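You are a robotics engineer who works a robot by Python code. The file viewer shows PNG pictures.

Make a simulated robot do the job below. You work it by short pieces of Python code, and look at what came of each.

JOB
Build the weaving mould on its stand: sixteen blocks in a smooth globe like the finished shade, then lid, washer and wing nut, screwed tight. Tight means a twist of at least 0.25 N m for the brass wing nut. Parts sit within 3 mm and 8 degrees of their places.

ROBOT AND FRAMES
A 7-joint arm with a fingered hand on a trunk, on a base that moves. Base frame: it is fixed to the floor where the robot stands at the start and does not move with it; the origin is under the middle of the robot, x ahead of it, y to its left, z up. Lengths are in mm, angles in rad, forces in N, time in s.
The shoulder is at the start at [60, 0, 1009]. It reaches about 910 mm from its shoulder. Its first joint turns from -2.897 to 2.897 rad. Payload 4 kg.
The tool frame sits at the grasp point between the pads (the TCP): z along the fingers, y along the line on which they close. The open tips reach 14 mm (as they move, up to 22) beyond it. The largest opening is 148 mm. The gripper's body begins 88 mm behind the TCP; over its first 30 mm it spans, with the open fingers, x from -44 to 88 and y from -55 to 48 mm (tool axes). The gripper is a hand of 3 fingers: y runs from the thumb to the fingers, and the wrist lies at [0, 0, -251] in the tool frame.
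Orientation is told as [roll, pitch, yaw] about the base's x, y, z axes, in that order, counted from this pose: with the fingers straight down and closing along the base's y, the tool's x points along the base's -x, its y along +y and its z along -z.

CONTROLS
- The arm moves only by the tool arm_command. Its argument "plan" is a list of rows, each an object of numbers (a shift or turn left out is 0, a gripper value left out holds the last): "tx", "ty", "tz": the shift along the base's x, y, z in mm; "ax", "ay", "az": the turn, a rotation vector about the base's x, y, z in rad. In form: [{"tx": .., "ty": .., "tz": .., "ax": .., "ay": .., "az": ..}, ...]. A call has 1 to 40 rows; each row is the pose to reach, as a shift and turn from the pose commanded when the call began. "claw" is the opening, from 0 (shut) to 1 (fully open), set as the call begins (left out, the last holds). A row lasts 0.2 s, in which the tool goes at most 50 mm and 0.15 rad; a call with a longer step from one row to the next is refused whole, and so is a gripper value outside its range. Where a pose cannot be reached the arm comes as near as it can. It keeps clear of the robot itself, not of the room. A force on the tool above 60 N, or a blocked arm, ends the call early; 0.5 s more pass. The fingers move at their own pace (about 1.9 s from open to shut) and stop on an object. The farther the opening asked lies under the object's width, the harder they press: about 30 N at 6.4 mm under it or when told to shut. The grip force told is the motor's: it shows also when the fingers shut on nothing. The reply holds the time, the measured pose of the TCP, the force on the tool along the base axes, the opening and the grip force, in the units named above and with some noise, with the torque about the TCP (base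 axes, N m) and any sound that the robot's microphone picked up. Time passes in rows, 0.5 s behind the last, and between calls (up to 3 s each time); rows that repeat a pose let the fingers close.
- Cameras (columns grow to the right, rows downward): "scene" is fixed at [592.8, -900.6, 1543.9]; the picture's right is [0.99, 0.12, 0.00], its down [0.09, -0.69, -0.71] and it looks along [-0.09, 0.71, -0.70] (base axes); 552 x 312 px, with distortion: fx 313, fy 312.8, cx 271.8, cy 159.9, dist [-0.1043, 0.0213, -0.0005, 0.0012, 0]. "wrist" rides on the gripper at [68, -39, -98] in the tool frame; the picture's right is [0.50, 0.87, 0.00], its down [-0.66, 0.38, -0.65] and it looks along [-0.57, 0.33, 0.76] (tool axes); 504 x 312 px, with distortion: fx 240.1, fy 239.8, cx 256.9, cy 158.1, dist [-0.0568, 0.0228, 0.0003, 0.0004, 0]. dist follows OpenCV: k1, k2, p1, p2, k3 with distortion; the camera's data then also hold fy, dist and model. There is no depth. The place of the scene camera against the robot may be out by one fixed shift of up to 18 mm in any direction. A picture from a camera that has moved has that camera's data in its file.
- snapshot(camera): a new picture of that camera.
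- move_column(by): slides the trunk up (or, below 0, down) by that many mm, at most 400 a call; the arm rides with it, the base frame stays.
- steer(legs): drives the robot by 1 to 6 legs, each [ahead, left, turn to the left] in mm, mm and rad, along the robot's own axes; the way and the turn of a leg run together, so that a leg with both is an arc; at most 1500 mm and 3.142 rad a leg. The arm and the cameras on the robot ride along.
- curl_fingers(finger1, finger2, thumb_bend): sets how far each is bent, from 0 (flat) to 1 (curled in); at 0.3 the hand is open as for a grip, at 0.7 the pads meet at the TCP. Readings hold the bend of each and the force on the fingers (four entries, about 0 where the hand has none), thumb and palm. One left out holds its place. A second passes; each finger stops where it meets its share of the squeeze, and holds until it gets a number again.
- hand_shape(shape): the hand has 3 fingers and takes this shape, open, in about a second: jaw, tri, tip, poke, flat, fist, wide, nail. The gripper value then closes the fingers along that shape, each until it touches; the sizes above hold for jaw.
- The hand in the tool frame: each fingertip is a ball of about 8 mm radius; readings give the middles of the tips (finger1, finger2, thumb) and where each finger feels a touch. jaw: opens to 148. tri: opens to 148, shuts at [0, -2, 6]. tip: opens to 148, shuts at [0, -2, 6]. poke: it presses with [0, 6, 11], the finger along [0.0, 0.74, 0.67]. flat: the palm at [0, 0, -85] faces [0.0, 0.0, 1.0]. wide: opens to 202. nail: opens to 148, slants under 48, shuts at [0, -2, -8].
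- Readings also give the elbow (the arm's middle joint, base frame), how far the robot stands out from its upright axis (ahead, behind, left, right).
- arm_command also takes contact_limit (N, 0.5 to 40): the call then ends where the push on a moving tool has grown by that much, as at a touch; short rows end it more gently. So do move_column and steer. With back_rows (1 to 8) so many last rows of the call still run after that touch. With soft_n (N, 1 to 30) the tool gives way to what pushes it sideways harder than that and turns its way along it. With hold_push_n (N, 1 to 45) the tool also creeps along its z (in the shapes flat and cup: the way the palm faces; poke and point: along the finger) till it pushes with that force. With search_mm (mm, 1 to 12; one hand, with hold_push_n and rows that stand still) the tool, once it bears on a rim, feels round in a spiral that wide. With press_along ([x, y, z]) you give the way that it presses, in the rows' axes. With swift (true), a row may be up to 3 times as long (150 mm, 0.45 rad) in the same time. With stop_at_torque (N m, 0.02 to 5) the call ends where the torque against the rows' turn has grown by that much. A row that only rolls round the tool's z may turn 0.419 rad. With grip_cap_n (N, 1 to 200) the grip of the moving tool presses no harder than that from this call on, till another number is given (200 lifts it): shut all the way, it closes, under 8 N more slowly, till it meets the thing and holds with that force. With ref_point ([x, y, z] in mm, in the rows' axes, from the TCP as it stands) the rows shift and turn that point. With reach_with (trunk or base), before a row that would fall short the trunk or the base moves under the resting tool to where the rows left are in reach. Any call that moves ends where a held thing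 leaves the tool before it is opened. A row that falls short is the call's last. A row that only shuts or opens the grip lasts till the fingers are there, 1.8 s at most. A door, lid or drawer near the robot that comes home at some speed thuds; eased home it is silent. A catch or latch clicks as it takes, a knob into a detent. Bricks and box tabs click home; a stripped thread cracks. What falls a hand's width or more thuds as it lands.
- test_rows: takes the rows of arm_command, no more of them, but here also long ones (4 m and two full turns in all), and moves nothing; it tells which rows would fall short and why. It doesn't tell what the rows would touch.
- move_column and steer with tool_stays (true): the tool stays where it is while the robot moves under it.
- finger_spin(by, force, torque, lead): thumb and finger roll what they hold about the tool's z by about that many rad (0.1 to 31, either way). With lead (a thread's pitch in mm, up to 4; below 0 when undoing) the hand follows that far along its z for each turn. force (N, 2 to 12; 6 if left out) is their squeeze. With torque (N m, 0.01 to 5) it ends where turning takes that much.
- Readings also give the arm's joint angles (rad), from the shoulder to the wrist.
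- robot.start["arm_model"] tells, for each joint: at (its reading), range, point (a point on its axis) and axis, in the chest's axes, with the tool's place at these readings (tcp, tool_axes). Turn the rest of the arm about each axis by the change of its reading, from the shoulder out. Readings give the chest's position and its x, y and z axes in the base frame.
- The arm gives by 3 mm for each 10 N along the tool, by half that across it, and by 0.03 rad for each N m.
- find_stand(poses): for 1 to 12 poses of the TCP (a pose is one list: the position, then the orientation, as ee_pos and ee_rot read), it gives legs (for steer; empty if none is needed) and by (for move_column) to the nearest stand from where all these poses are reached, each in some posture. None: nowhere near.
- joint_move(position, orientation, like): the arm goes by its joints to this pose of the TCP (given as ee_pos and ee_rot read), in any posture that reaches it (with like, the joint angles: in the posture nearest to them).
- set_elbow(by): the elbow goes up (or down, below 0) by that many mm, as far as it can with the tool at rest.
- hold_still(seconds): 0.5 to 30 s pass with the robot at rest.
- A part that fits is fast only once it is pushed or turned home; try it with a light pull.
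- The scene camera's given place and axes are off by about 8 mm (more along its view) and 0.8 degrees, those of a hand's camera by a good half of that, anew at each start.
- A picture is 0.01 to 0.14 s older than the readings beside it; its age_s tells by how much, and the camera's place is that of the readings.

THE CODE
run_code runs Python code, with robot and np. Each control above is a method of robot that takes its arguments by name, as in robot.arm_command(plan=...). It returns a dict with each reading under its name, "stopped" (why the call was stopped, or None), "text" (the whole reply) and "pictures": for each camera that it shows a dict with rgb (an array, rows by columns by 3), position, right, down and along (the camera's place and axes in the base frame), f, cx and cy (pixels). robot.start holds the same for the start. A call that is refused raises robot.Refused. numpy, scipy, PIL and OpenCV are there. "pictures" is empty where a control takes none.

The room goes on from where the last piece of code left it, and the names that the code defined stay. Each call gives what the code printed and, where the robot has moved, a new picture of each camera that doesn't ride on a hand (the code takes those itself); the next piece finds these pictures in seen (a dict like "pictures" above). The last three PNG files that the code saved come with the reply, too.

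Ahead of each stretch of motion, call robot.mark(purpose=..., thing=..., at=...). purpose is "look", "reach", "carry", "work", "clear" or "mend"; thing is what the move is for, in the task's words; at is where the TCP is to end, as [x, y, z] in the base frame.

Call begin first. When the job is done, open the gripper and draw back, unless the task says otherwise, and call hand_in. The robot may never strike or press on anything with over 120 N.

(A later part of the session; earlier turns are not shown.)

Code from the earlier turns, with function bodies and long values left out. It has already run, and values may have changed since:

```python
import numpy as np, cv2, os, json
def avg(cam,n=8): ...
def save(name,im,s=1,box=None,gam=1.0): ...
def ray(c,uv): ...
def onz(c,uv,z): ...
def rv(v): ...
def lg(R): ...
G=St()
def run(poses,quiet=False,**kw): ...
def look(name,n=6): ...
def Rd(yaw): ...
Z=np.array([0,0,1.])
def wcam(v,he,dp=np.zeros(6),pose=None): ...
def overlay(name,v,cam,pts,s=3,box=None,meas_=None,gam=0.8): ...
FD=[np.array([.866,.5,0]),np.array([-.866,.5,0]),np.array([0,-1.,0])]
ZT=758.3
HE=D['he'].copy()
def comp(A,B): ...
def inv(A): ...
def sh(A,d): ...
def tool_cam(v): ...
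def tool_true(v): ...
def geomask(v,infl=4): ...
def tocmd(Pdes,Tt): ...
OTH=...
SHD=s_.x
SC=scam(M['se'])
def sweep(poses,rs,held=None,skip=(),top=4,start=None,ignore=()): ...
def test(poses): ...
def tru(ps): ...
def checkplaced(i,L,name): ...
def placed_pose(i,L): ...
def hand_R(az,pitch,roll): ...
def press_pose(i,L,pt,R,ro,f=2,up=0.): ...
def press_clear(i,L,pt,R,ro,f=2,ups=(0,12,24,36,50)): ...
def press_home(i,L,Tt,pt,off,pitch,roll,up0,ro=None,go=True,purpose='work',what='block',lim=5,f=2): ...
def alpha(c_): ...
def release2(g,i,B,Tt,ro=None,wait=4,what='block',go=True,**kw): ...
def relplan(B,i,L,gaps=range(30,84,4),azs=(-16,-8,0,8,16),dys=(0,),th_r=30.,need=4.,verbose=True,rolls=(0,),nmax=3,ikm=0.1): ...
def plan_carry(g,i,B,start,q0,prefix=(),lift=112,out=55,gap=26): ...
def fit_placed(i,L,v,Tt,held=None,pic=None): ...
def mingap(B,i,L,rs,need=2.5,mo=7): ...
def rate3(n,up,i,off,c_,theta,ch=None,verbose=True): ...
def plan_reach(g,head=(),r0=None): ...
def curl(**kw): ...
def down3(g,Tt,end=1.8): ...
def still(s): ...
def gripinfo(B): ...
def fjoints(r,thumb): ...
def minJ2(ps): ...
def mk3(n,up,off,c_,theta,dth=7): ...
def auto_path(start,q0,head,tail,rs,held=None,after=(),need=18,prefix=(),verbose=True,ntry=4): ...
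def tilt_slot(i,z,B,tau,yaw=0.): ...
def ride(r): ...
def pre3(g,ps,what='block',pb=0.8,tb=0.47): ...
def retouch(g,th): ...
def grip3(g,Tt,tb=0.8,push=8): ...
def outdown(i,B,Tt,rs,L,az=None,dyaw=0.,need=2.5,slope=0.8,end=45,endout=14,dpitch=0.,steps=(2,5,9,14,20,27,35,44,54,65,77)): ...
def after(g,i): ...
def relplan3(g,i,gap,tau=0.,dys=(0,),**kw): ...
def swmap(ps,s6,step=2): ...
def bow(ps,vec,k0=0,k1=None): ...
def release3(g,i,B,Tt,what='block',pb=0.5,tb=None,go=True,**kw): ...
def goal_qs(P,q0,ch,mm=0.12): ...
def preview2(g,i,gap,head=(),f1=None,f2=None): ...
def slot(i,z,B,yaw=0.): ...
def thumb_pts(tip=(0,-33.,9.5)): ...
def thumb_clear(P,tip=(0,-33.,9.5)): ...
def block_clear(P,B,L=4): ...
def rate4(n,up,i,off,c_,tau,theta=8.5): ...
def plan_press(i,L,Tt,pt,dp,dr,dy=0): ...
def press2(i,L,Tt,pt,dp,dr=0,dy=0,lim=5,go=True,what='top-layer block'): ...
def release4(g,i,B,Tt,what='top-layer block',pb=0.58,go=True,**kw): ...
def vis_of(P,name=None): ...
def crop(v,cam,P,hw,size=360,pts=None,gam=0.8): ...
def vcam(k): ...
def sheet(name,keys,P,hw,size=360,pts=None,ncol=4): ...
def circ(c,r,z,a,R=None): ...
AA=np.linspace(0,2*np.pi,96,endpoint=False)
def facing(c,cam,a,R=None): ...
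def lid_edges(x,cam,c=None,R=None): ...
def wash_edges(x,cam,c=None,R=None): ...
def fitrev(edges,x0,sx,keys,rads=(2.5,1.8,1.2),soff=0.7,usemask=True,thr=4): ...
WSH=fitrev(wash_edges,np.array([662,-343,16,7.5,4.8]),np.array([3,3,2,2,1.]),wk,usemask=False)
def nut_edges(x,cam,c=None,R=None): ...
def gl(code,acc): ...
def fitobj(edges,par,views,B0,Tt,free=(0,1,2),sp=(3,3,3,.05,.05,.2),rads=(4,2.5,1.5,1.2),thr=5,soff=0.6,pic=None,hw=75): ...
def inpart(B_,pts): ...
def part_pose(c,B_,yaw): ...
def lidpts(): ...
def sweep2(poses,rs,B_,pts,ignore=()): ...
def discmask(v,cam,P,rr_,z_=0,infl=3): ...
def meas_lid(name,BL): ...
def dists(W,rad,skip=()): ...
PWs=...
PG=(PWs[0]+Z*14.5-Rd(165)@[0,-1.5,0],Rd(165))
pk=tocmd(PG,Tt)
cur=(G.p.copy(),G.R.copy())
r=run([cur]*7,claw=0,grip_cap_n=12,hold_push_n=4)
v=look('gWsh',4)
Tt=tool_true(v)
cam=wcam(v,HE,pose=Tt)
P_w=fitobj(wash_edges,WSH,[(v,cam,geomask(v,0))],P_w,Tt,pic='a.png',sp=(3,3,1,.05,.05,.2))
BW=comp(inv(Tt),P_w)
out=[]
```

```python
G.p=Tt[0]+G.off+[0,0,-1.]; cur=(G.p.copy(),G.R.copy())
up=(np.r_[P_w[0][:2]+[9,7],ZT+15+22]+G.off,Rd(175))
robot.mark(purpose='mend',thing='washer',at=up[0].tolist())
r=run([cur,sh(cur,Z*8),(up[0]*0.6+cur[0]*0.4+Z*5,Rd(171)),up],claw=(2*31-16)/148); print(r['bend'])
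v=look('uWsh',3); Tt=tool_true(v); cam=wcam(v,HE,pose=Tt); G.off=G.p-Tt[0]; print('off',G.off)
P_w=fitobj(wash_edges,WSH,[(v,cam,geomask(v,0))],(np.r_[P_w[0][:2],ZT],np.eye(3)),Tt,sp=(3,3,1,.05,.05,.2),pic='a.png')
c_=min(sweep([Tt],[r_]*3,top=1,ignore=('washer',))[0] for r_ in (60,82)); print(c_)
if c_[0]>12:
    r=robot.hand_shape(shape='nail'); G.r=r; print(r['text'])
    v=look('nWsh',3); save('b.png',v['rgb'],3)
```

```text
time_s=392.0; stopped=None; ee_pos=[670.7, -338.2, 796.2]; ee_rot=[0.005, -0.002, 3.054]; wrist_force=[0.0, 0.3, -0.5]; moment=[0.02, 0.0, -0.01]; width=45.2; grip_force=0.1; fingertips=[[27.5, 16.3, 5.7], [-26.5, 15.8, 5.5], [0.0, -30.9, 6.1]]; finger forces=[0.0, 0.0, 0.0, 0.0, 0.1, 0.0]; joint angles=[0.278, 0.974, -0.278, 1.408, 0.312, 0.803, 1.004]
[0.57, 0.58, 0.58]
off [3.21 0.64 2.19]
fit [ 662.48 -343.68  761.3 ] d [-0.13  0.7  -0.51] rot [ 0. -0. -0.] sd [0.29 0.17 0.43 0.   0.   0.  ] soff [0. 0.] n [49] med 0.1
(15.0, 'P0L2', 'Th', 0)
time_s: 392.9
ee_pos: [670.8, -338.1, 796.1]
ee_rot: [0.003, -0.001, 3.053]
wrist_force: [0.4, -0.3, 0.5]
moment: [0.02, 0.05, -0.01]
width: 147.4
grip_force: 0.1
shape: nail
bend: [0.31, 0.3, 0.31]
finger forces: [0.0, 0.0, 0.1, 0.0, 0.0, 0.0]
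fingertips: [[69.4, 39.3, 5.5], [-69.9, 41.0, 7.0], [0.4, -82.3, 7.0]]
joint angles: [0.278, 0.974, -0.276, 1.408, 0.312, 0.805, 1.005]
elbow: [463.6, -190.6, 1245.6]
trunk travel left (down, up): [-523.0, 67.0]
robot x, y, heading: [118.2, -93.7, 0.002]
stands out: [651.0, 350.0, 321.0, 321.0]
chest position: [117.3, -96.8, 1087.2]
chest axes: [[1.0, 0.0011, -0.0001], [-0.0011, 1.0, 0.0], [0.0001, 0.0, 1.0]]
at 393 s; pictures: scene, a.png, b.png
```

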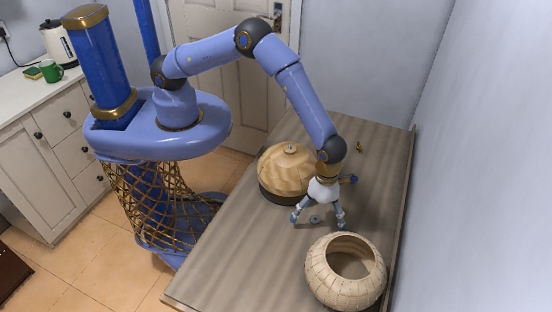

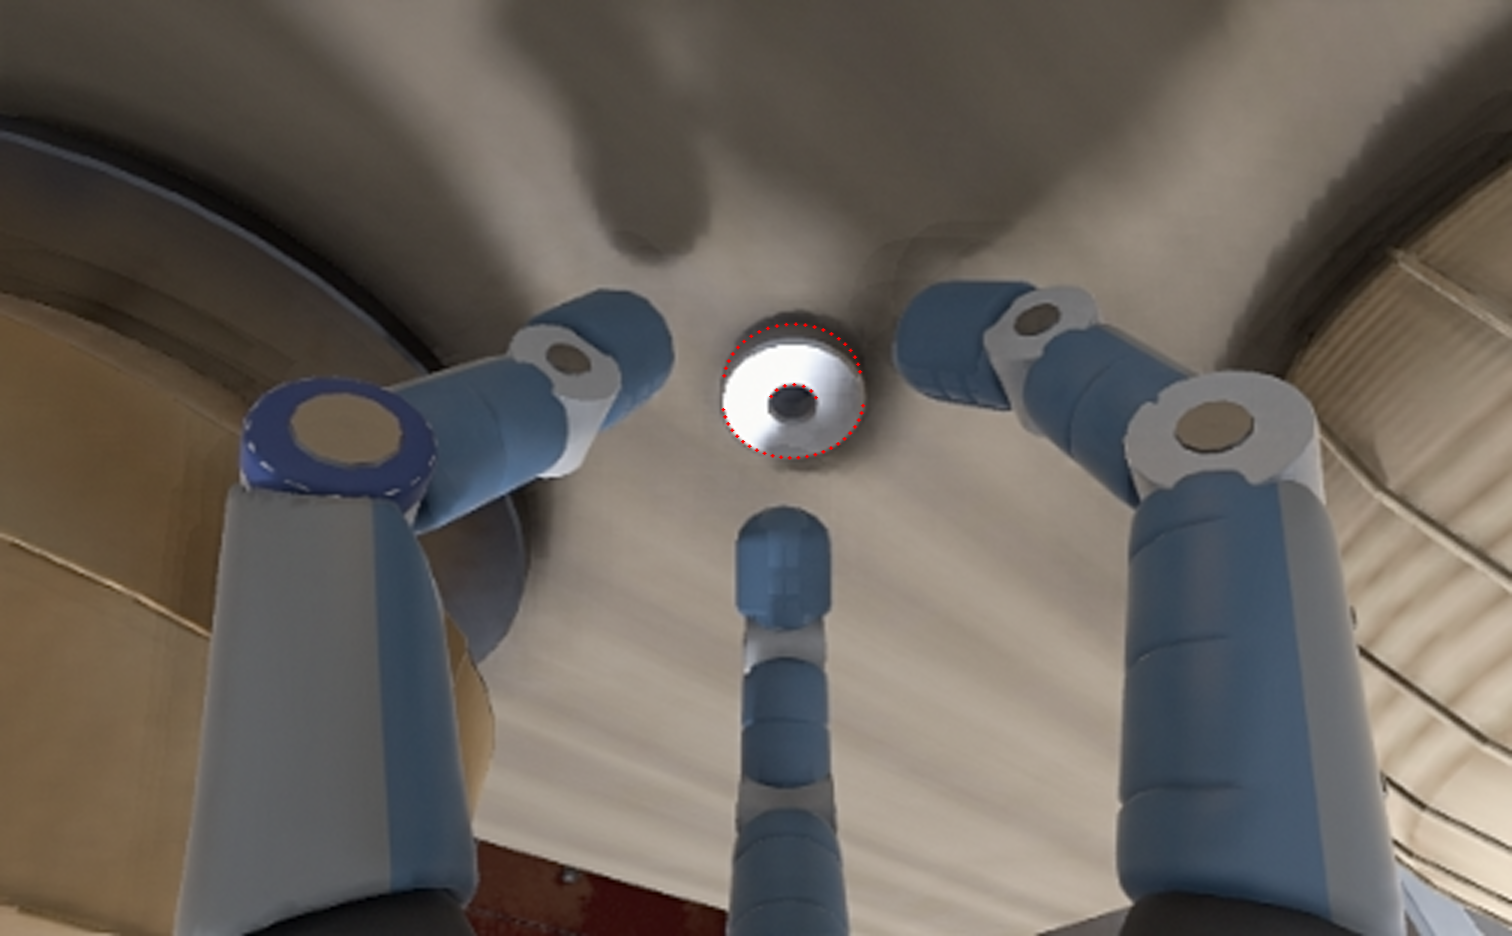

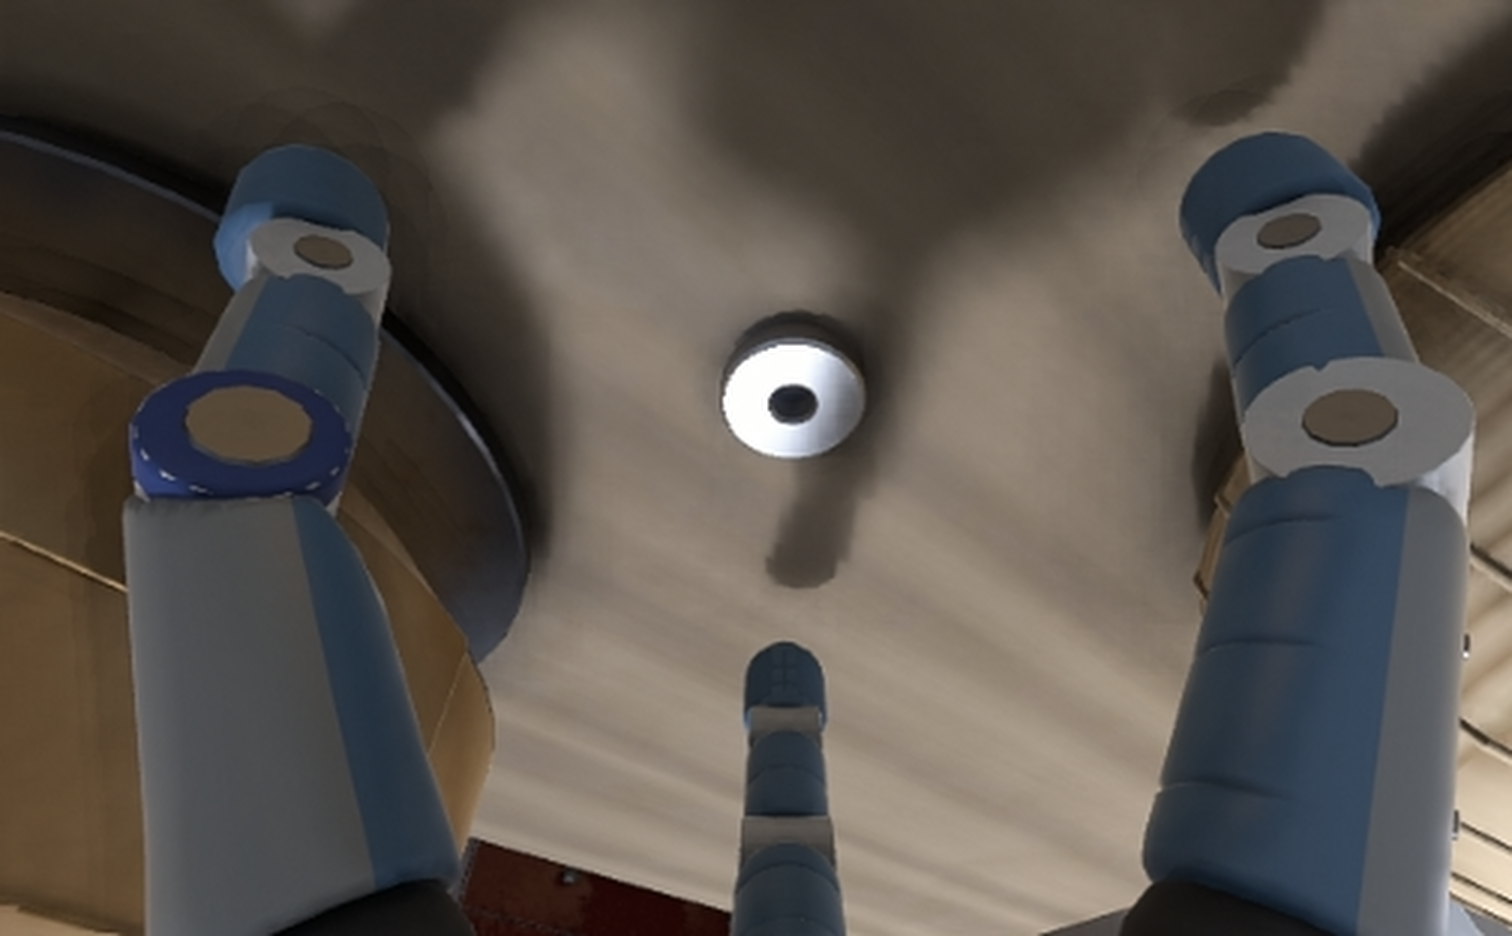

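```python
cur=(G.p.copy(),G.R.copy())
PG=(np.r_[P_w[0][:2],P_w[0][2]+27]-Rd(173)@[0,-1.0,0],Rd(173)); hv=tocmd(PG,Tt)
robot.mark(purpose='reach',thing='washer',at=(hv[0]-Z*20).tolist())
ps=[(cur[0]+(hv[0]-cur[0])*f_,rv(lg(hv[1]@cur[1].T)*f_)@cur[1]) for f_ in (0.02,0.1,0.3,0.55,0.8,1.0)]
r=run(ps,claw=43/148); print(r['bend'],r['shape'])
v=look('n2Wsh',4); Tt=tool_true(v); cam=wcam(v,HE,pose=Tt); G.off=G.p-Tt[0]
P_w=fitobj(wash_edges,WSH,[(v,cam,geomask(v,0))],P_w,Tt,sp=(3,3,1,.05,.05,.2),pic='a.png'); BW=comp(inv(Tt),P_w); print('washer in tool',BW[0].round(2),'tips',inpart(BW,G.r['fingertips']))
SV2=avg('scene',10); save('b.png',SV2['rgb'],12,(280,175,350,235))
```

```text
time_s=396.7; stopped=None; ee_pos=[665.2, -343.6, 789.4]; ee_rot=[-0.005, -0.004, 3.018]; wrist_force=[-0.1, 0.0, -0.5]; moment=[0.02, -0.02, 0.0]; width=41.8; grip_force=0.1; fingertips=[[24.8, 14.8, -7.4], [-25.4, 15.0, -8.0], [-0.2, -30.3, -8.3]]; finger forces=[0.0, 0.1, 0.0, 0.0, 0.0, 0.1]; joint angles=[0.297, 0.984, -0.276, 1.417, 0.328, 0.791, 1.009]
[0.63, 0.63, 0.51] nail
fit [ 664.18 -342.    761.11] d [ 1.7   1.69 -0.19] rot [0. 0. 0.] sd [0.86 0.66 0.97 0.   0.   0.  ] soff [0. 0.] n [4] med 0.07
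washer in tool [-0.25 -1.46 28.09] tips [[30.1, 35.3], [30.1, 36.1], [28.6, 36.6]]
at 397 s; pictures: scene, a.png, b.png
```

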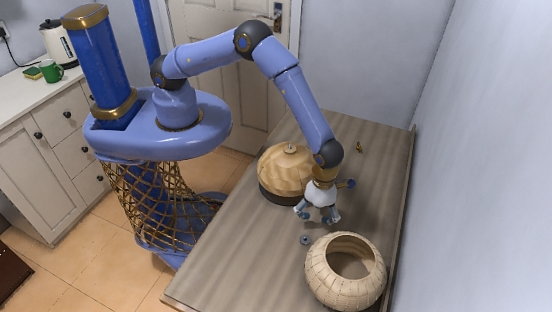

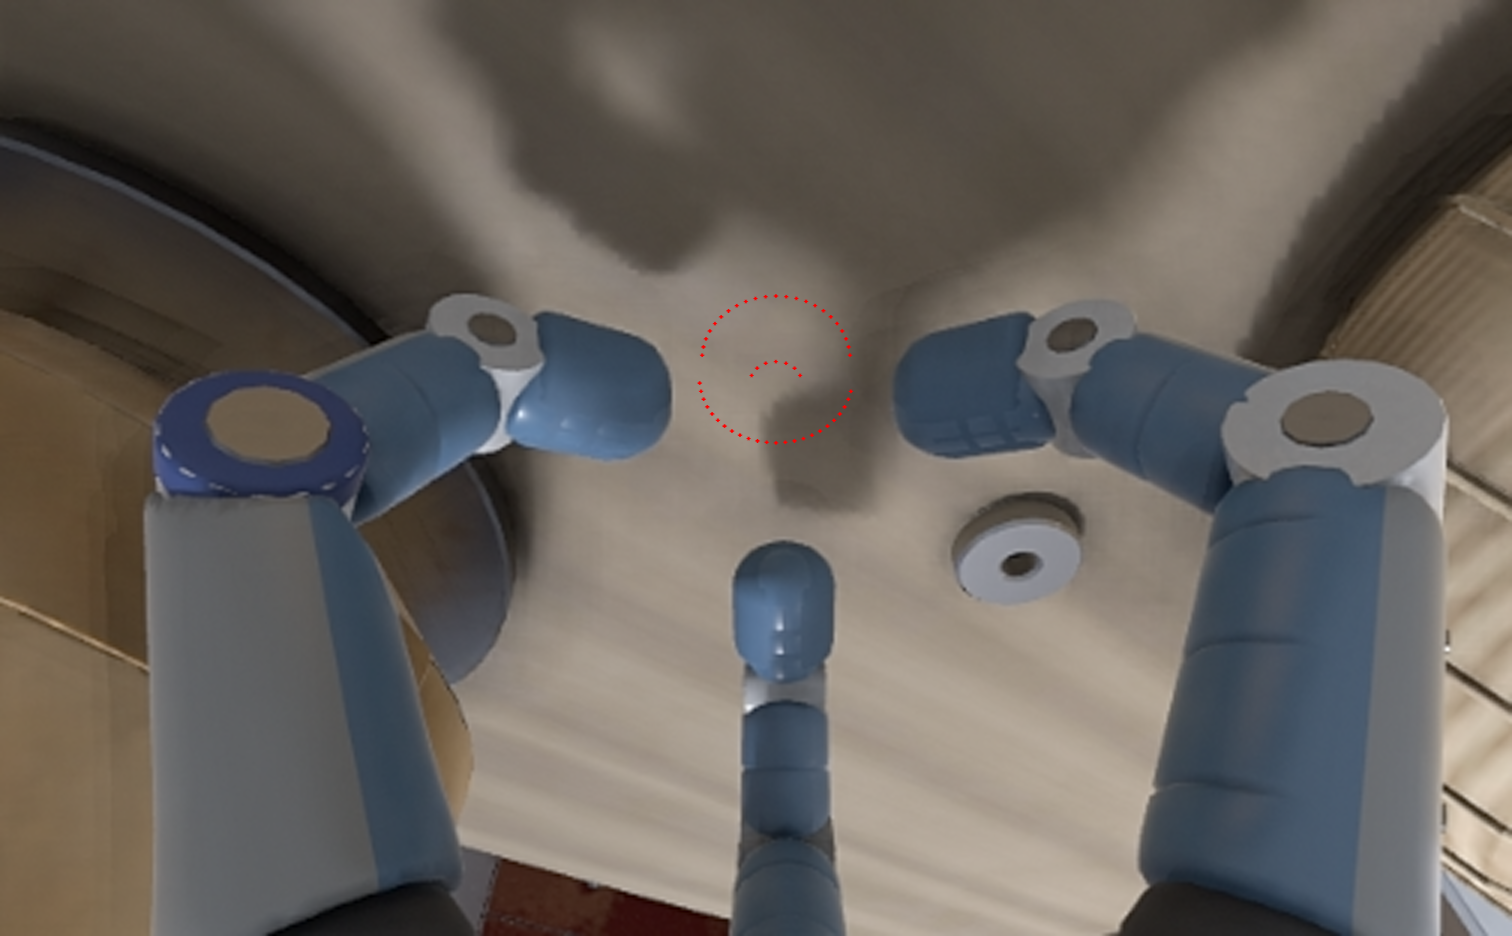

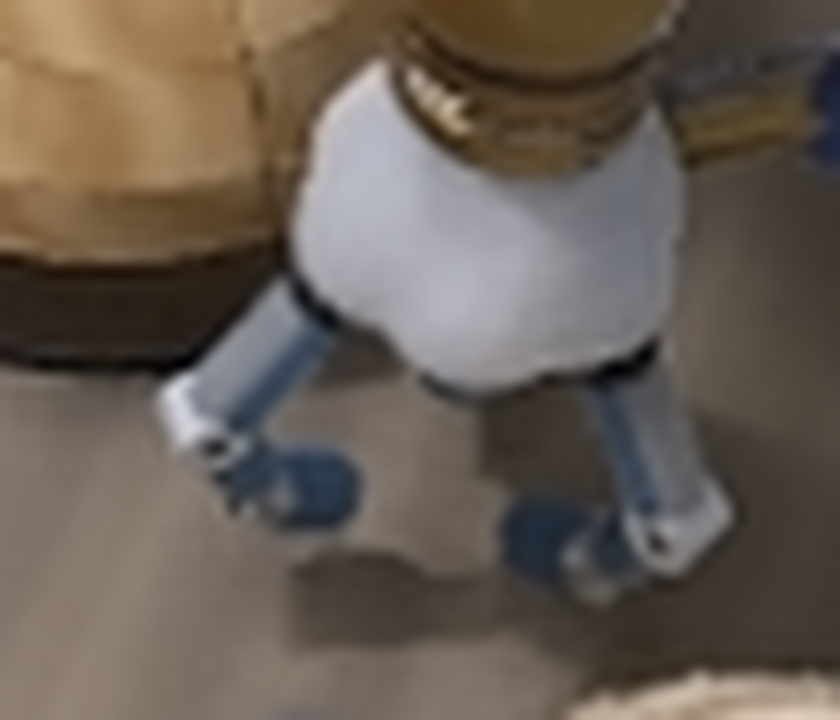

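```python
print(G.r['text'])
c0=onz(cam,np.array([[1019/3-.33,564/3-.33]]),ZT+8)[0]; print(c0)
SVw=avg('scene',12)
P_w=fitobj(wash_edges,WSH,[(v,cam,geomask(v,0)),(SVw,SC,None)],(np.r_[c0[:2],ZT],np.eye(3)),Tt,sp=(5,5,0.7,.05,.05,.2),pic='a.png')
Ed,Vd=wash_edges(WSH,SC,*P_w); overlay('b.png',SVw,SC,Ed[Vd,0],8,(265,185,385,290))
OTH['washer']=(P_w[0][:2].copy(),16,ZT+8)
d_=SHD[:2]-P_w[0][:2]; print('to shade',np.linalg.norm(d_),np.degrees(np.arctan2(d_[1],d_[0])))
for yw in range(130,215,10):
    print(yw,sweep([(P_w[0]+Z*z_,Rd(yw)) for z_ in (0,30)],[48]*3,top=3,ignore=('table','washer')))
```

```text
time_s: 396.7
ee_pos: [665.2, -343.6, 789.4]
ee_rot: [-0.005, -0.004, 3.018]
wrist_force: [-0.1, 0.0, -0.5]
moment: [0.02, -0.02, 0.0]
width: 41.8
grip_force: 0.1
shape: nail
bend: [0.63, 0.63, 0.51]
finger forces: [0.0, 0.1, 0.0, 0.0, 0.0, 0.1]
fingertips: [[24.8, 14.8, -7.4], [-25.4, 15.0, -8.0], [-0.2, -30.3, -8.3]]
joint angles: [0.297, 0.984, -0.276, 1.417, 0.328, 0.791, 1.009]
elbow: [460.4, -194.9, 1245.4]
joints allow a turn about the tool's z of: [2.443, -4.887]
trunk travel left (down, up): [-523.0, 67.0]
robot x, y, heading: [118.2, -93.7, 0.002]
stands out: [645.0, 350.0, 321.0, 321.0]
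chest position: [117.4, -96.8, 1087.2]
chest axes: [[1.0, 0.0011, -0.0002], [-0.0011, 1.0, 0.0], [0.0002, 0.0, 1.0]]
[ 638.44 -418.16  769.81]
fit [ 637.09 -419.54  761.04] d [-1.35 -1.38 -0.77] rot [0. 0. 0.] sd [0.28 0.29 0.34 0.   0.   0.  ] soff [-0.89 -0.17] n [51, 50] med 0.19
to shade 144.30393905992864 -43.77173445574098
130 [(-21.5, 'shade', 'F1', 0), (66.5, 'P0L2', 'F2', 0), (67.1, 'P0L3', 'F2', 1)]
140 [(-30.5, 'shade', 'F1', 0), (73.4, 'P0L2', 'F2', 0), (74.2, 'P0L3', 'F2', 1)]
150 [(-37.3, 'shade', 'F1', 0), (73.9, 'P3L2', 'Th', 1), (75.6, 'P0L2', 'Th', 1)]
160 [(-41.3, 'shade', 'F1', 0), (64.7, 'P3L2', 'Th', 1), (65.9, 'P0L2', 'Th', 1)]
170 [(-41.7, 'shade', 'F1', 0), (56.9, 'P3L2', 'Th', 1), (57.6, 'P0L2', 'Th', 1)]
180 [(-38.6, 'shade', 'F1', 0), (50.7, 'P3L2', 'Th', 1), (51.1, 'P0L2', 'Th', 1)]
190 [(-32.4, 'shade', 'F1', 0), (46.5, 'P0L2', 'Th', 1), (46.9, 'P3L2', 'Th', 1)]
200 [(-23.8, 'shade', 'F1', 0), (43.7, 'P0L2', 'Th', 1), (44.9, 'P0L1', 'Th', 0)]
210 [(-13.7, 'shade', 'F1', 0), (42.9, 'P0L2', 'Th', 1), (44.0, 'P0L1', 'Th', 0)]
at 397 s; pictures: a.png, b.png
```

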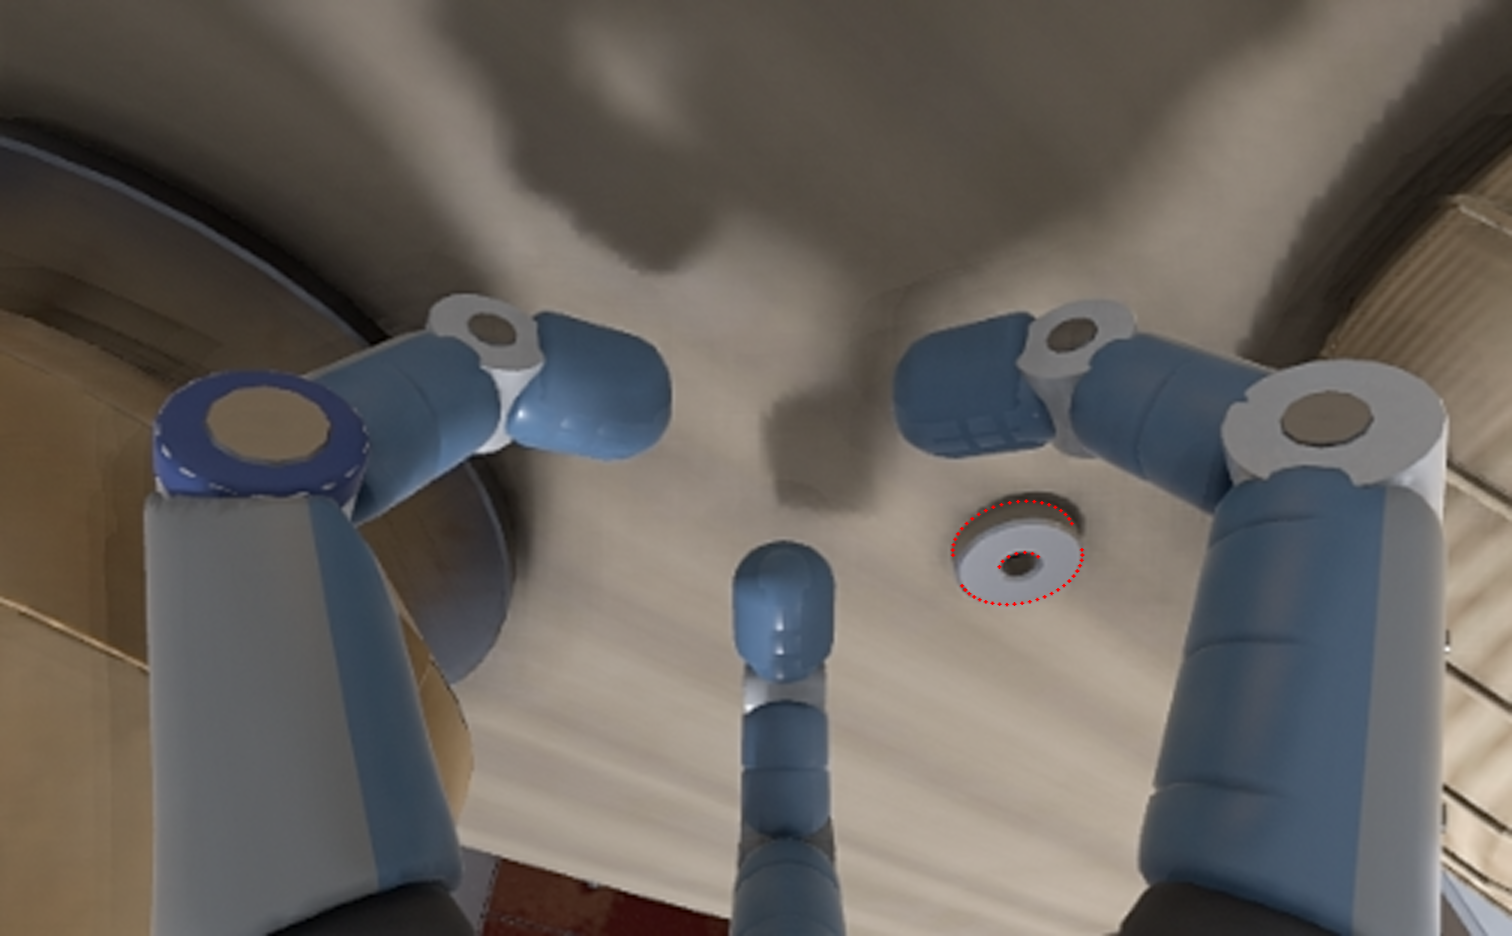

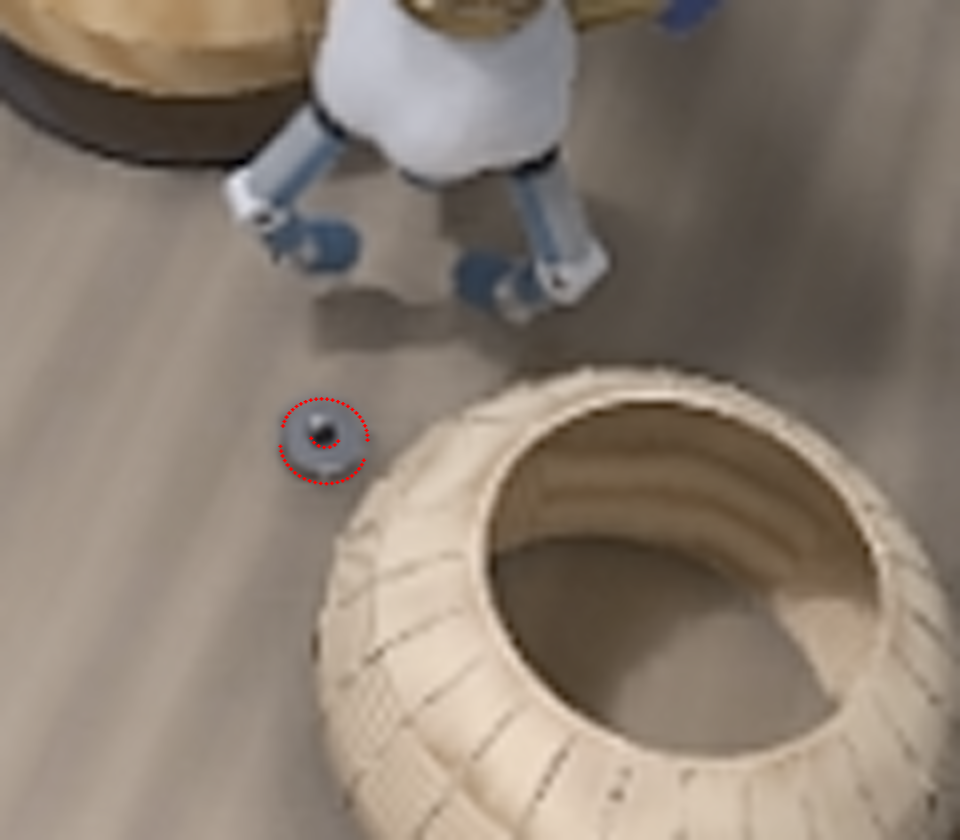

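```python
tc=tool_cam(v); 
def pin(uv,i,lat):
    el=np.cross([0,0,1.],FD[i]); lat=lat*np.sign(tc['position']@el); o_=tc['position']; d_=ray(tc,np.array([uv],float)/3-1/3); d_=np.array(d_).reshape(-1,3)[-1]
    P=o_+d_*((lat-o_@el)/(d_@el)); return np.array([P@FD[i],P[2]]).round(1)
for lat in (7,9):
    print(lat,'thumb',pin((268,424),2,lat),pin((491,328),2,lat),'F1',pin((1327,417),0,lat),pin((1072,335),0,lat),' open:',pin((247,424),2,lat),pin((322,252),2,lat),pin((1350,416),0,lat),pin((1288,230),0,lat))
print(fjoints(82,False))
def shade_sil(x,cam):
    zz_=np.linspace(1,111,45); rr_=x[2]-(zz_-x[4])**2*x[3]-(zz_-x[4])**3*x[5]; dr=np.gradient(rr_,zz_); c_=np.r_[x[:2],ZT]; q=cam['position']-c_; D=np.hypot(*q[:2]); a0=np.arctan2(q[1],q[0])
    cs=(rr_+dr*(q[2]-zz_))/D; ok=np.abs(cs)<0.97; out=[];vs=[]
    for sg in (-1,1):
        a=a0+sg*np.arccos(np.clip(cs,-1,1)); P=c_+np.c_[rr_*np.cos(a),rr_*np.sin(a),zz_]; T_=np.gradient(P,axis=0); out.append(np.stack([P,P+T_*1e-3],1)); vs.append(ok)
    out.append(circ(c_,x[6],x[7],AA[::2])); vs.append(facing(c_,cam,AA[::2])<-0.3)
    return np.concatenate(out),np.concatenate(vs)
SV=SVw; sk=['scene','pWsh','n2Wsh','pLid','gLid2','hLid','pF3','pF2']
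SHP=fitrev(shade_sil,np.array([741.3,-519.4,104,0.0125,42,-4e-5,63,112]),np.array([3,3,3,0.003,3,4e-5,3,2]),sk,rads=(5,4,2.5,1.5),soff=1.0)
print(SHP[3],SHP[5])
sheet('a.png',sk,np.r_[SHP[:2],815],135,pts=lambda c:(lambda E_,V_:E_[V_,0])(*shade_sil(SHP,c)))
```

```text
7 thumb [ 65.3 -43.3] [ 51.5 -12. ] F1 [ 66.1 -44.2] [ 49.8 -14. ]  open: [ 66.9 -44.3] [ 74.5 -11.5] [ 67.7 -45.1] [ 78.6 -12.3]
9 thumb [ 64.6 -45.2] [ 51.2 -14.8] F1 [ 65.3 -45.9] [ 49.5 -16.7]  open: [ 66.1 -46.1] [ 73.5 -14.3] [ 66.9 -46.8] [ 77.4 -15.1]
(array([ 38.5, -87.7]), array([ 68.08, -46.15]), array([ 77.28, -14.46]), array([82.,  6.]))
[ 740.86 -518.    103.93    0.01   41.62   -0.     57.09  113.55] sd [0.33 0.48 0.18 0.   0.48 0.   0.56 0.52] off [ 0.1 -0.3  0.5 -0.7 -0.1  0.2 -0.3  0.2 -0.2  1.  -0.9 -1.3  0.2 -1.  -0.4 -0.3] n [52, 6, 1, 40, 22, 17, 6, 30] med 0.21
0.013845471706531965 -6.988359445182073e-05
at 397 s; pictures: a.png
```

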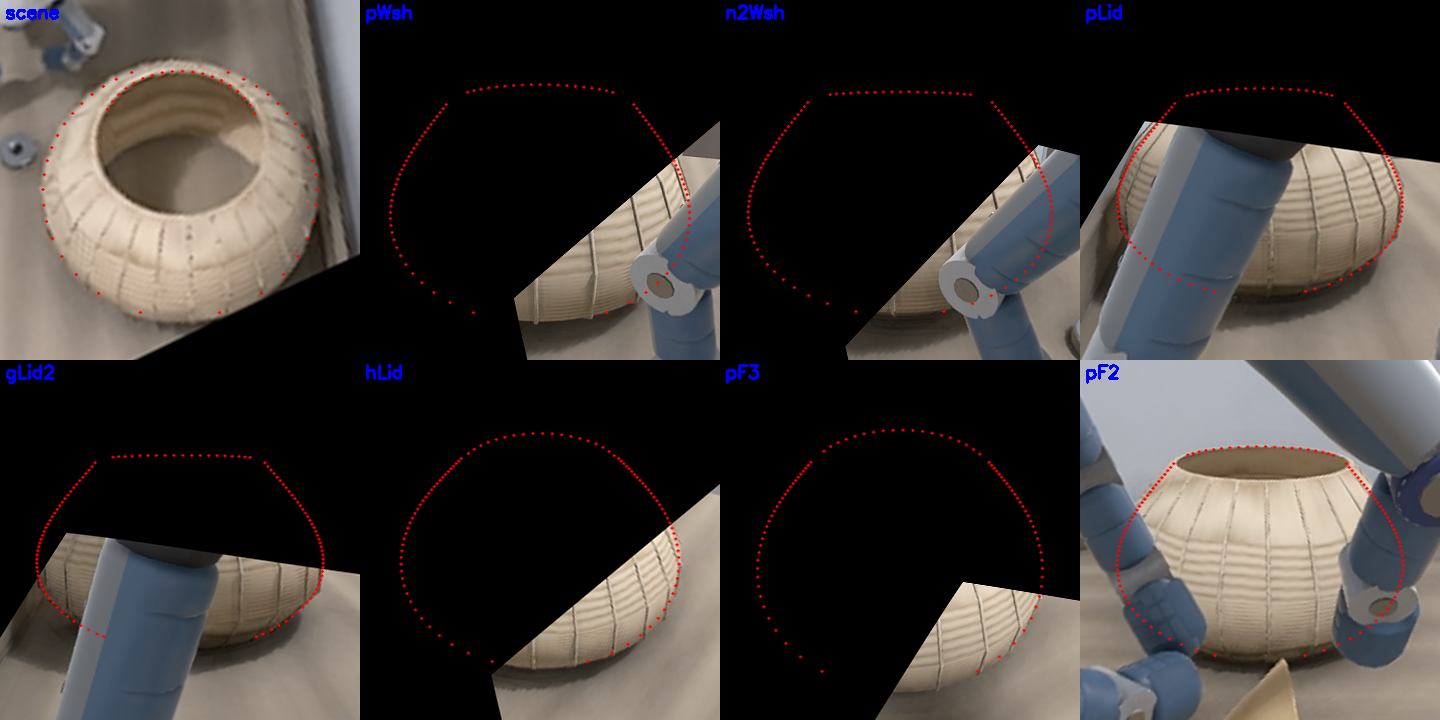

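```python
_fj1=fjoints; G.nail=True
def fjoints(r,thumb):
    if G.nail and r<33: return np.array([38.5,-87.7]),np.array([65.+(r-29.5)*0.5,-46.]),np.array([50.5+(r-29.5)*0.9,-15.7]),np.array([r,-8.])
    return _fj1(r,thumb)
_ds2=dists; _zz=np.linspace(0,114,58); _rr=SHP[2]-(_zz-SHP[4])**2*SHP[3]-(_zz-SHP[4])**3*SHP[5]
def dists(W,rad,skip=()):
    out=_ds2(W,rad,skip); r_=np.hypot(*(W[:,:2]-SHP[:2]).T); z_=W[:,2]-ZT
    out['shade']=np.hypot(np.maximum(r_[:,None]-_rr,0),z_[:,None]-_zz).min(1)-rad; return out
P_w=(np.r_[P_w[0][:2]+[0.3,0.3],ZT],np.eye(3)); d_=SHP[:2]-P_w[0][:2]; ywW=np.degrees(np.arctan2(d_[1],d_[0]))-90; print(ywW)
for dy in (-6,-3,0,3,6): print(dy,sweep([(P_w[0]+Z*z_-Rd(ywW+dy)@[0,-1,0],Rd(ywW+dy)) for z_ in (0,10,20,30)],[29.5]*3,top=2,ignore=('table','washer')))
cur=(G.p.copy(),G.R.copy()); G.off=G.p-Tt[0]; hv=tocmd((P_w[0]+Z*24-Rd(ywW)@[0,-1,0],Rd(ywW)),Tt); dR=lg(hv[1]@cur[1].T); cands=[]
for lead in (0.6,0.8,1,1.3,1.7):
  for bw in (0,10,20,30):
    ss_=np.array([.07,.2,.35,.5,.65,.78,.9,.97,1]); side=np.array([-0.93,0.36,0]); ps=[(cur[0]+(hv[0]-cur[0])*s_**lead+side*bw*np.sin(np.pi*s_**lead)+Z*8*np.sin(np.pi*s_),rv(dR*s_)@cur[1]) for s_ in ss_]
    cl=sweep(tru(ps)[:-1],[29.5]*3,top=2,start=Tt,ignore=('table',)); cands.append((cl[0][0],lead,bw,cl,ps))
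for c_ in sorted(cands,key=lambda t:-t[0])[:5]: print(c_[:4])
```

```text
-133.6659921952684
-6 [(2.9, 'shade', 'F1', 0), (45.9, 'P0L2', 'Th', 1)]
-3 [(6.2, 'shade', 'F1', 0), (43.8, 'P3L2', 'cam', 0)]
0 [(9.6, 'shade', 'F1', 0), (41.0, 'P3L2', 'cam', 0)]
3 [(6.2, 'shade', 'F2', 0), (38.4, 'P3L2', 'cam', 0)]
6 [(2.9, 'shade', 'F2', 0), (35.9, 'P3L2', 'cam', 0)]
(12.4, 0.8, 0, [(12.4, 'shade', 'F1', 7), (14.1, 'P3L2', 'Th', 2)])
(12.4, 1, 0, [(12.4, 'P3L2', 'Th', 2), (12.8, 'shade', 'F1', 7)])
(10.9, 0.6, 10, [(10.9, 'P3L2', 'Th', 2), (12.1, 'P0L2', 'Th', 1)])
(10.6, 0.6, 0, [(10.6, 'shade', 'F1', 4), (18.0, 'P3L2', 'Th', 2)])
(10.0, 1.3, 0, [(10.0, 'P0L2', 'Th', 2), (10.4, 'P3L2', 'Th', 3)])
at 397 s; pictures: none, as the robot has not moved
```

```python
ps=[(cur[0]+(hv[0]-cur[0])*s_**0.88+Z*8*np.sin(np.pi*s_),rv(dR*s_)@cur[1]) for s_ in ss_]
print(sweep(tru(ps),[29.5]*3,top=3,start=Tt),test(ps))
robot.mark(purpose='mend',thing='washer',at=(hv[0]-Z*24).tolist())
r=run(ps); print(r['bend'],r.get('touch'))
v=look('n3Wsh',4); Tt=tool_true(v); cam=wcam(v,HE,pose=Tt); G.off=G.p-Tt[0]
P_w=fitobj(wash_edges,WSH,[(v,cam,geomask(v,0))],P_w,Tt,sp=(3,3,1,.05,.05,.2),pic='a.png'); BW=comp(inv(Tt),P_w); print('washer in tool',BW[0].round(2),'tips',inpart(BW,G.r['fingertips']))
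SV2=avg('scene',10); save('b.png',SV2['rgb'],10,(265,185,365,275))
```

```text
[(12.2, 'shade', 'F2', 8), (14.1, 'P3L2', 'Th', 2), (14.9, 'P0L2', 'Th', 1)] every row is in reach
time_s=398.8; stopped=None; ee_pos=[636.3, -421.6, 784.9]; ee_rot=[0.004, -0.003, -2.333]; wrist_force=[-0.8, 0.0, -0.5]; moment=[0.02, 0.02, -0.01]; width=41.8; grip_force=0.1; fingertips=[[25.5, 14.0, -7.6], [-25.4, 15.0, -8.0], [-0.2, -30.3, -8.3]]; finger forces=[0.0, 0.1, 0.0, 0.0, 0.0, 0.1]; joint angles=[0.569, 1.009, -0.07, 1.337, 0.077, 0.794, 0.103]
[0.63, 0.63, 0.51] None
fit [ 636.15 -420.15  761.37] d [-1.24 -0.91 -0.45] rot [ 0. -0. -0.] sd [0.09 0.26 0.38 0.   0.   0.  ] soff [0. 0.] n [54] med 0.14
washer in tool [ 0.1  -0.61 24.11] tips [[29.3, 31.7], [29.8, 32.2], [29.8, 32.3]]
at 399 s; pictures: scene, a.png, b.png
```

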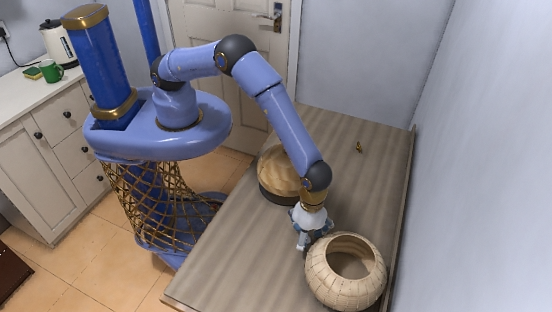

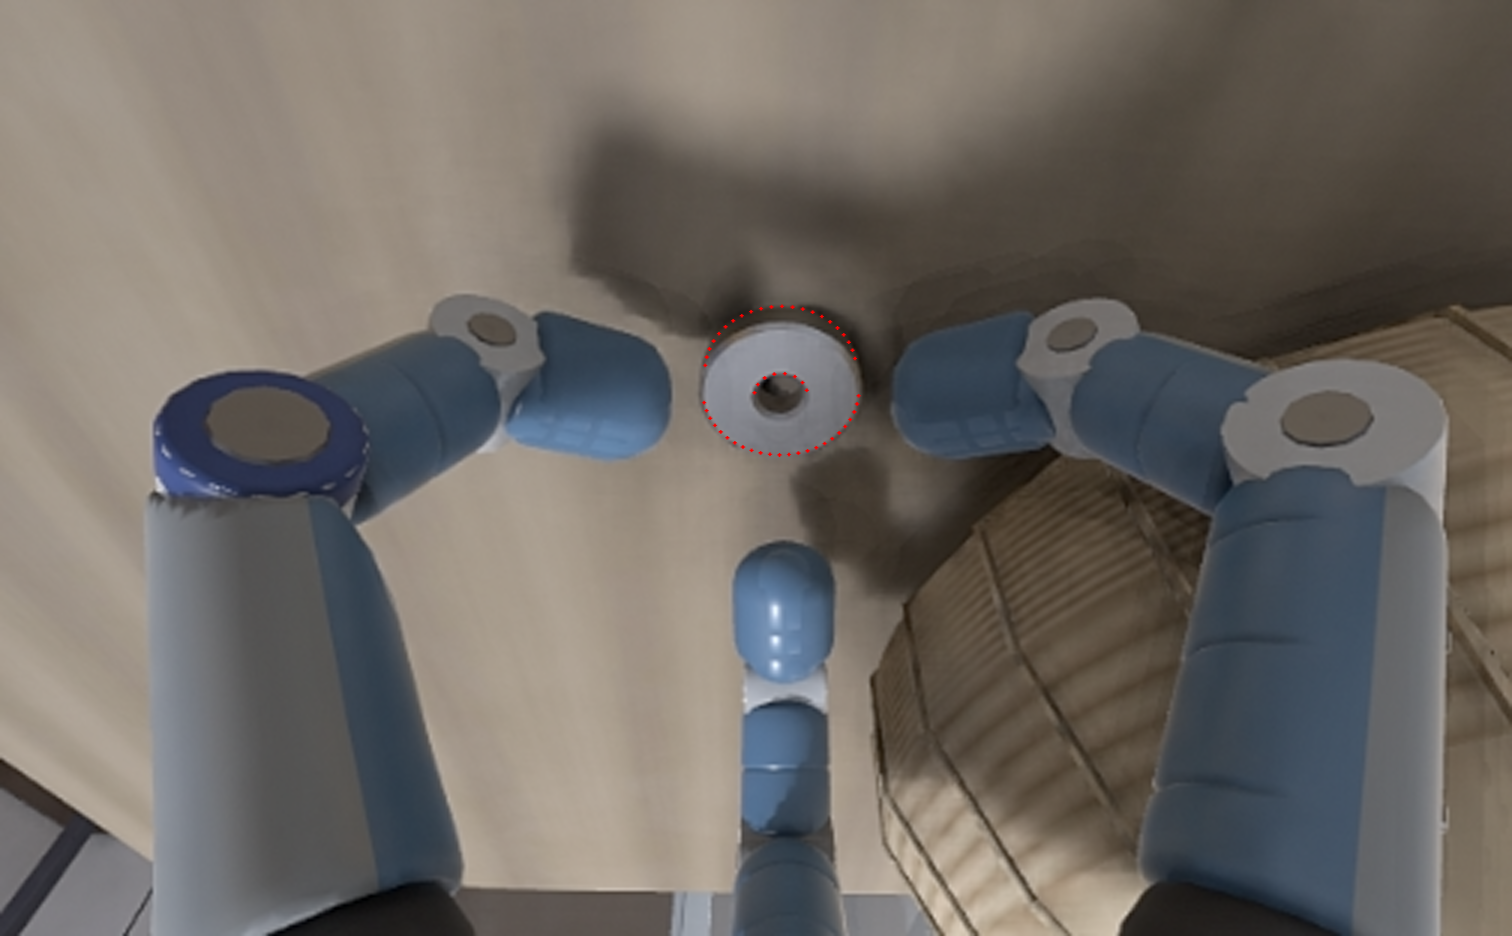

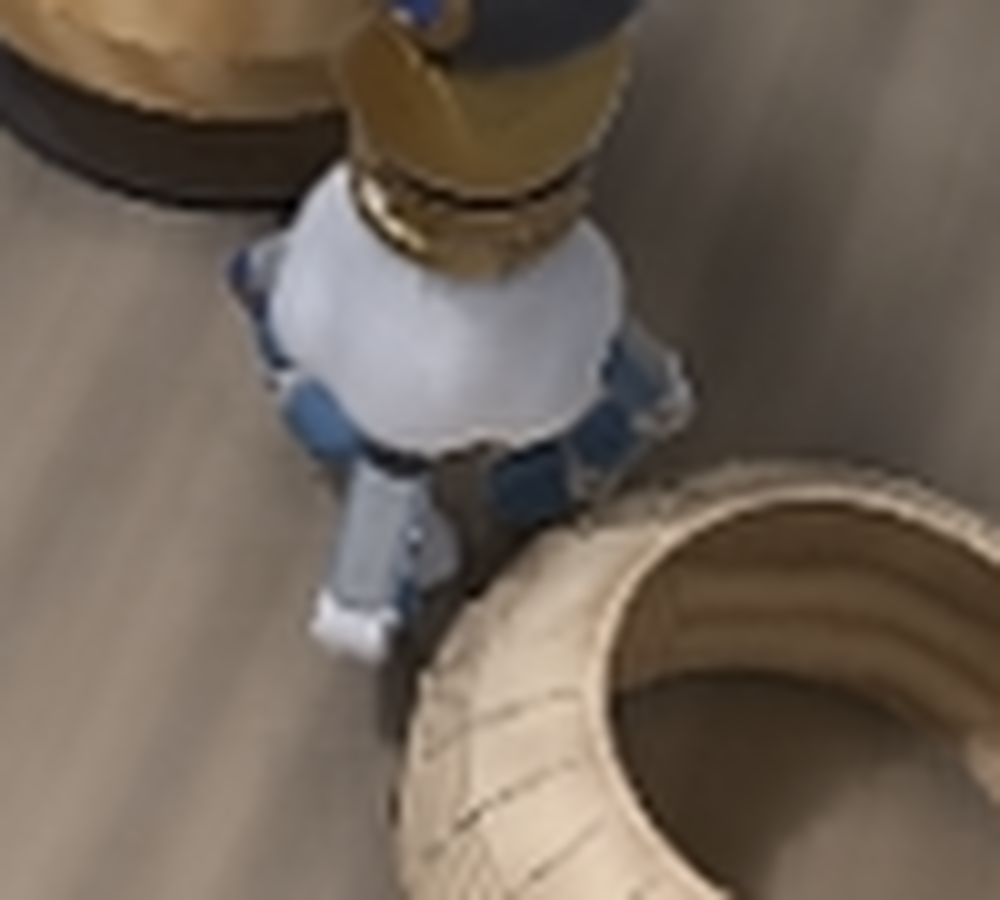

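```python
cur=(G.p.copy(),G.R.copy()); pk=sh(cur,-Z*24.1+cur[1]@[0.1,0.2,0])
r=run([sh(pk,Z*d_) for d_ in (16,9,5.5)])
if not r['stopped'] and max(r['finger forces'])<2:
    r=run([sh(pk,Z*5.5)]*5,hold_push_n=3); print(r['text'])
v=look('n4Wsh',4); Tt=tool_true(v); cam=wcam(v,HE,pose=Tt)
P_w=fitobj(wash_edges,WSH,[(v,cam,geomask(v,0))],P_w,Tt,sp=(3,3,1,.05,.05,.2),pic='a.png'); BW=comp(inv(Tt),P_w); print('washer in tool',BW[0].round(2),'tips',inpart(BW,G.r['fingertips']))
if G.r.get('touch'): print(inpart(BW,[t_ for t_ in G.r['touch'] if t_]))
```

```text
time_s=399.7; stopped=None; ee_pos=[638.0, -420.8, 767.3]; ee_rot=[0.003, -0.006, -2.335]; wrist_force=[-0.6, 0.5, -0.6]; moment=[-0.02, 0.02, -0.01]; width=41.8; grip_force=0.0; fingertips=[[25.5, 14.0, -7.6], [-25.4, 15.0, -8.0], [-0.2, -30.3, -8.3]]; finger forces=[0.0, 0.1, 0.0, 0.0, 0.0, 0.0]; joint angles=[0.569, 1.049, -0.07, 1.319, 0.079, 0.773, 0.105]
time_s=401.0; stopped=None; ee_pos=[637.6, -420.9, 762.6]; ee_rot=[0.003, -0.006, -2.335]; wrist_force=[-0.4, -0.6, -0.7]; moment=[0.01, -0.01, -0.01]; width=41.8; grip_force=0.1; fingertips=[[25.5, 14.0, -7.6], [-25.4, 15.0, -8.0], [-0.2, -30.3, -8.3]]; finger forces=[0.1, 0.0, 0.1, 0.0, 0.1, 0.0]; joint angles=[0.571, 1.059, -0.068, 1.314, 0.08, 0.766, 0.105]
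time_s: 401.0
ee_pos: [637.6, -420.9, 762.6]
ee_rot: [0.003, -0.006, -2.335]
wrist_force: [-0.4, -0.6, -0.7]
mean force: [-0.08, -0.29, -0.09]
moment: [0.01, -0.01, -0.01]
width: 41.8
grip_force: 0.1
shape: nail
bend: [0.63, 0.63, 0.51]
finger forces: [0.1, 0.0, 0.1, 0.0, 0.1, 0.0]
fingertips: [[25.5, 14.0, -7.6], [-25.4, 15.0, -8.0], [-0.2, -30.3, -8.3]]
joint angles: [0.571, 1.059, -0.068, 1.314, 0.08, 0.766, 0.105]
elbow: [438.0, -267.3, 1220.1]
joints allow a turn about the tool's z of: [3.491, -3.665]
trunk travel left (down, up): [-523.0, 67.0]
robot x, y, heading: [118.2, -93.7, 0.002]
stands out: [598.0, 350.0, 321.0, 402.0]
chest position: [117.3, -96.9, 1087.2]
chest axes: [[1.0, 0.0011, -0.0001], [-0.0011, 1.0, 0.0], [0.0001, 0.0, 1.0]]
fit [ 636.07 -419.41  761.59] d [-0.08  0.74  0.23] rot [-0.  0.  0.] sd [0.09 0.24 0.29 0.   0.   0.  ] soff [0. 0.] n [53] med 0.19
washer in tool [ 0.2  -2.23  0.42] tips [[30.1, 8.0], [30.8, 8.6], [28.1, 8.6]]
at 401 s; pictures: scene, a.png
```

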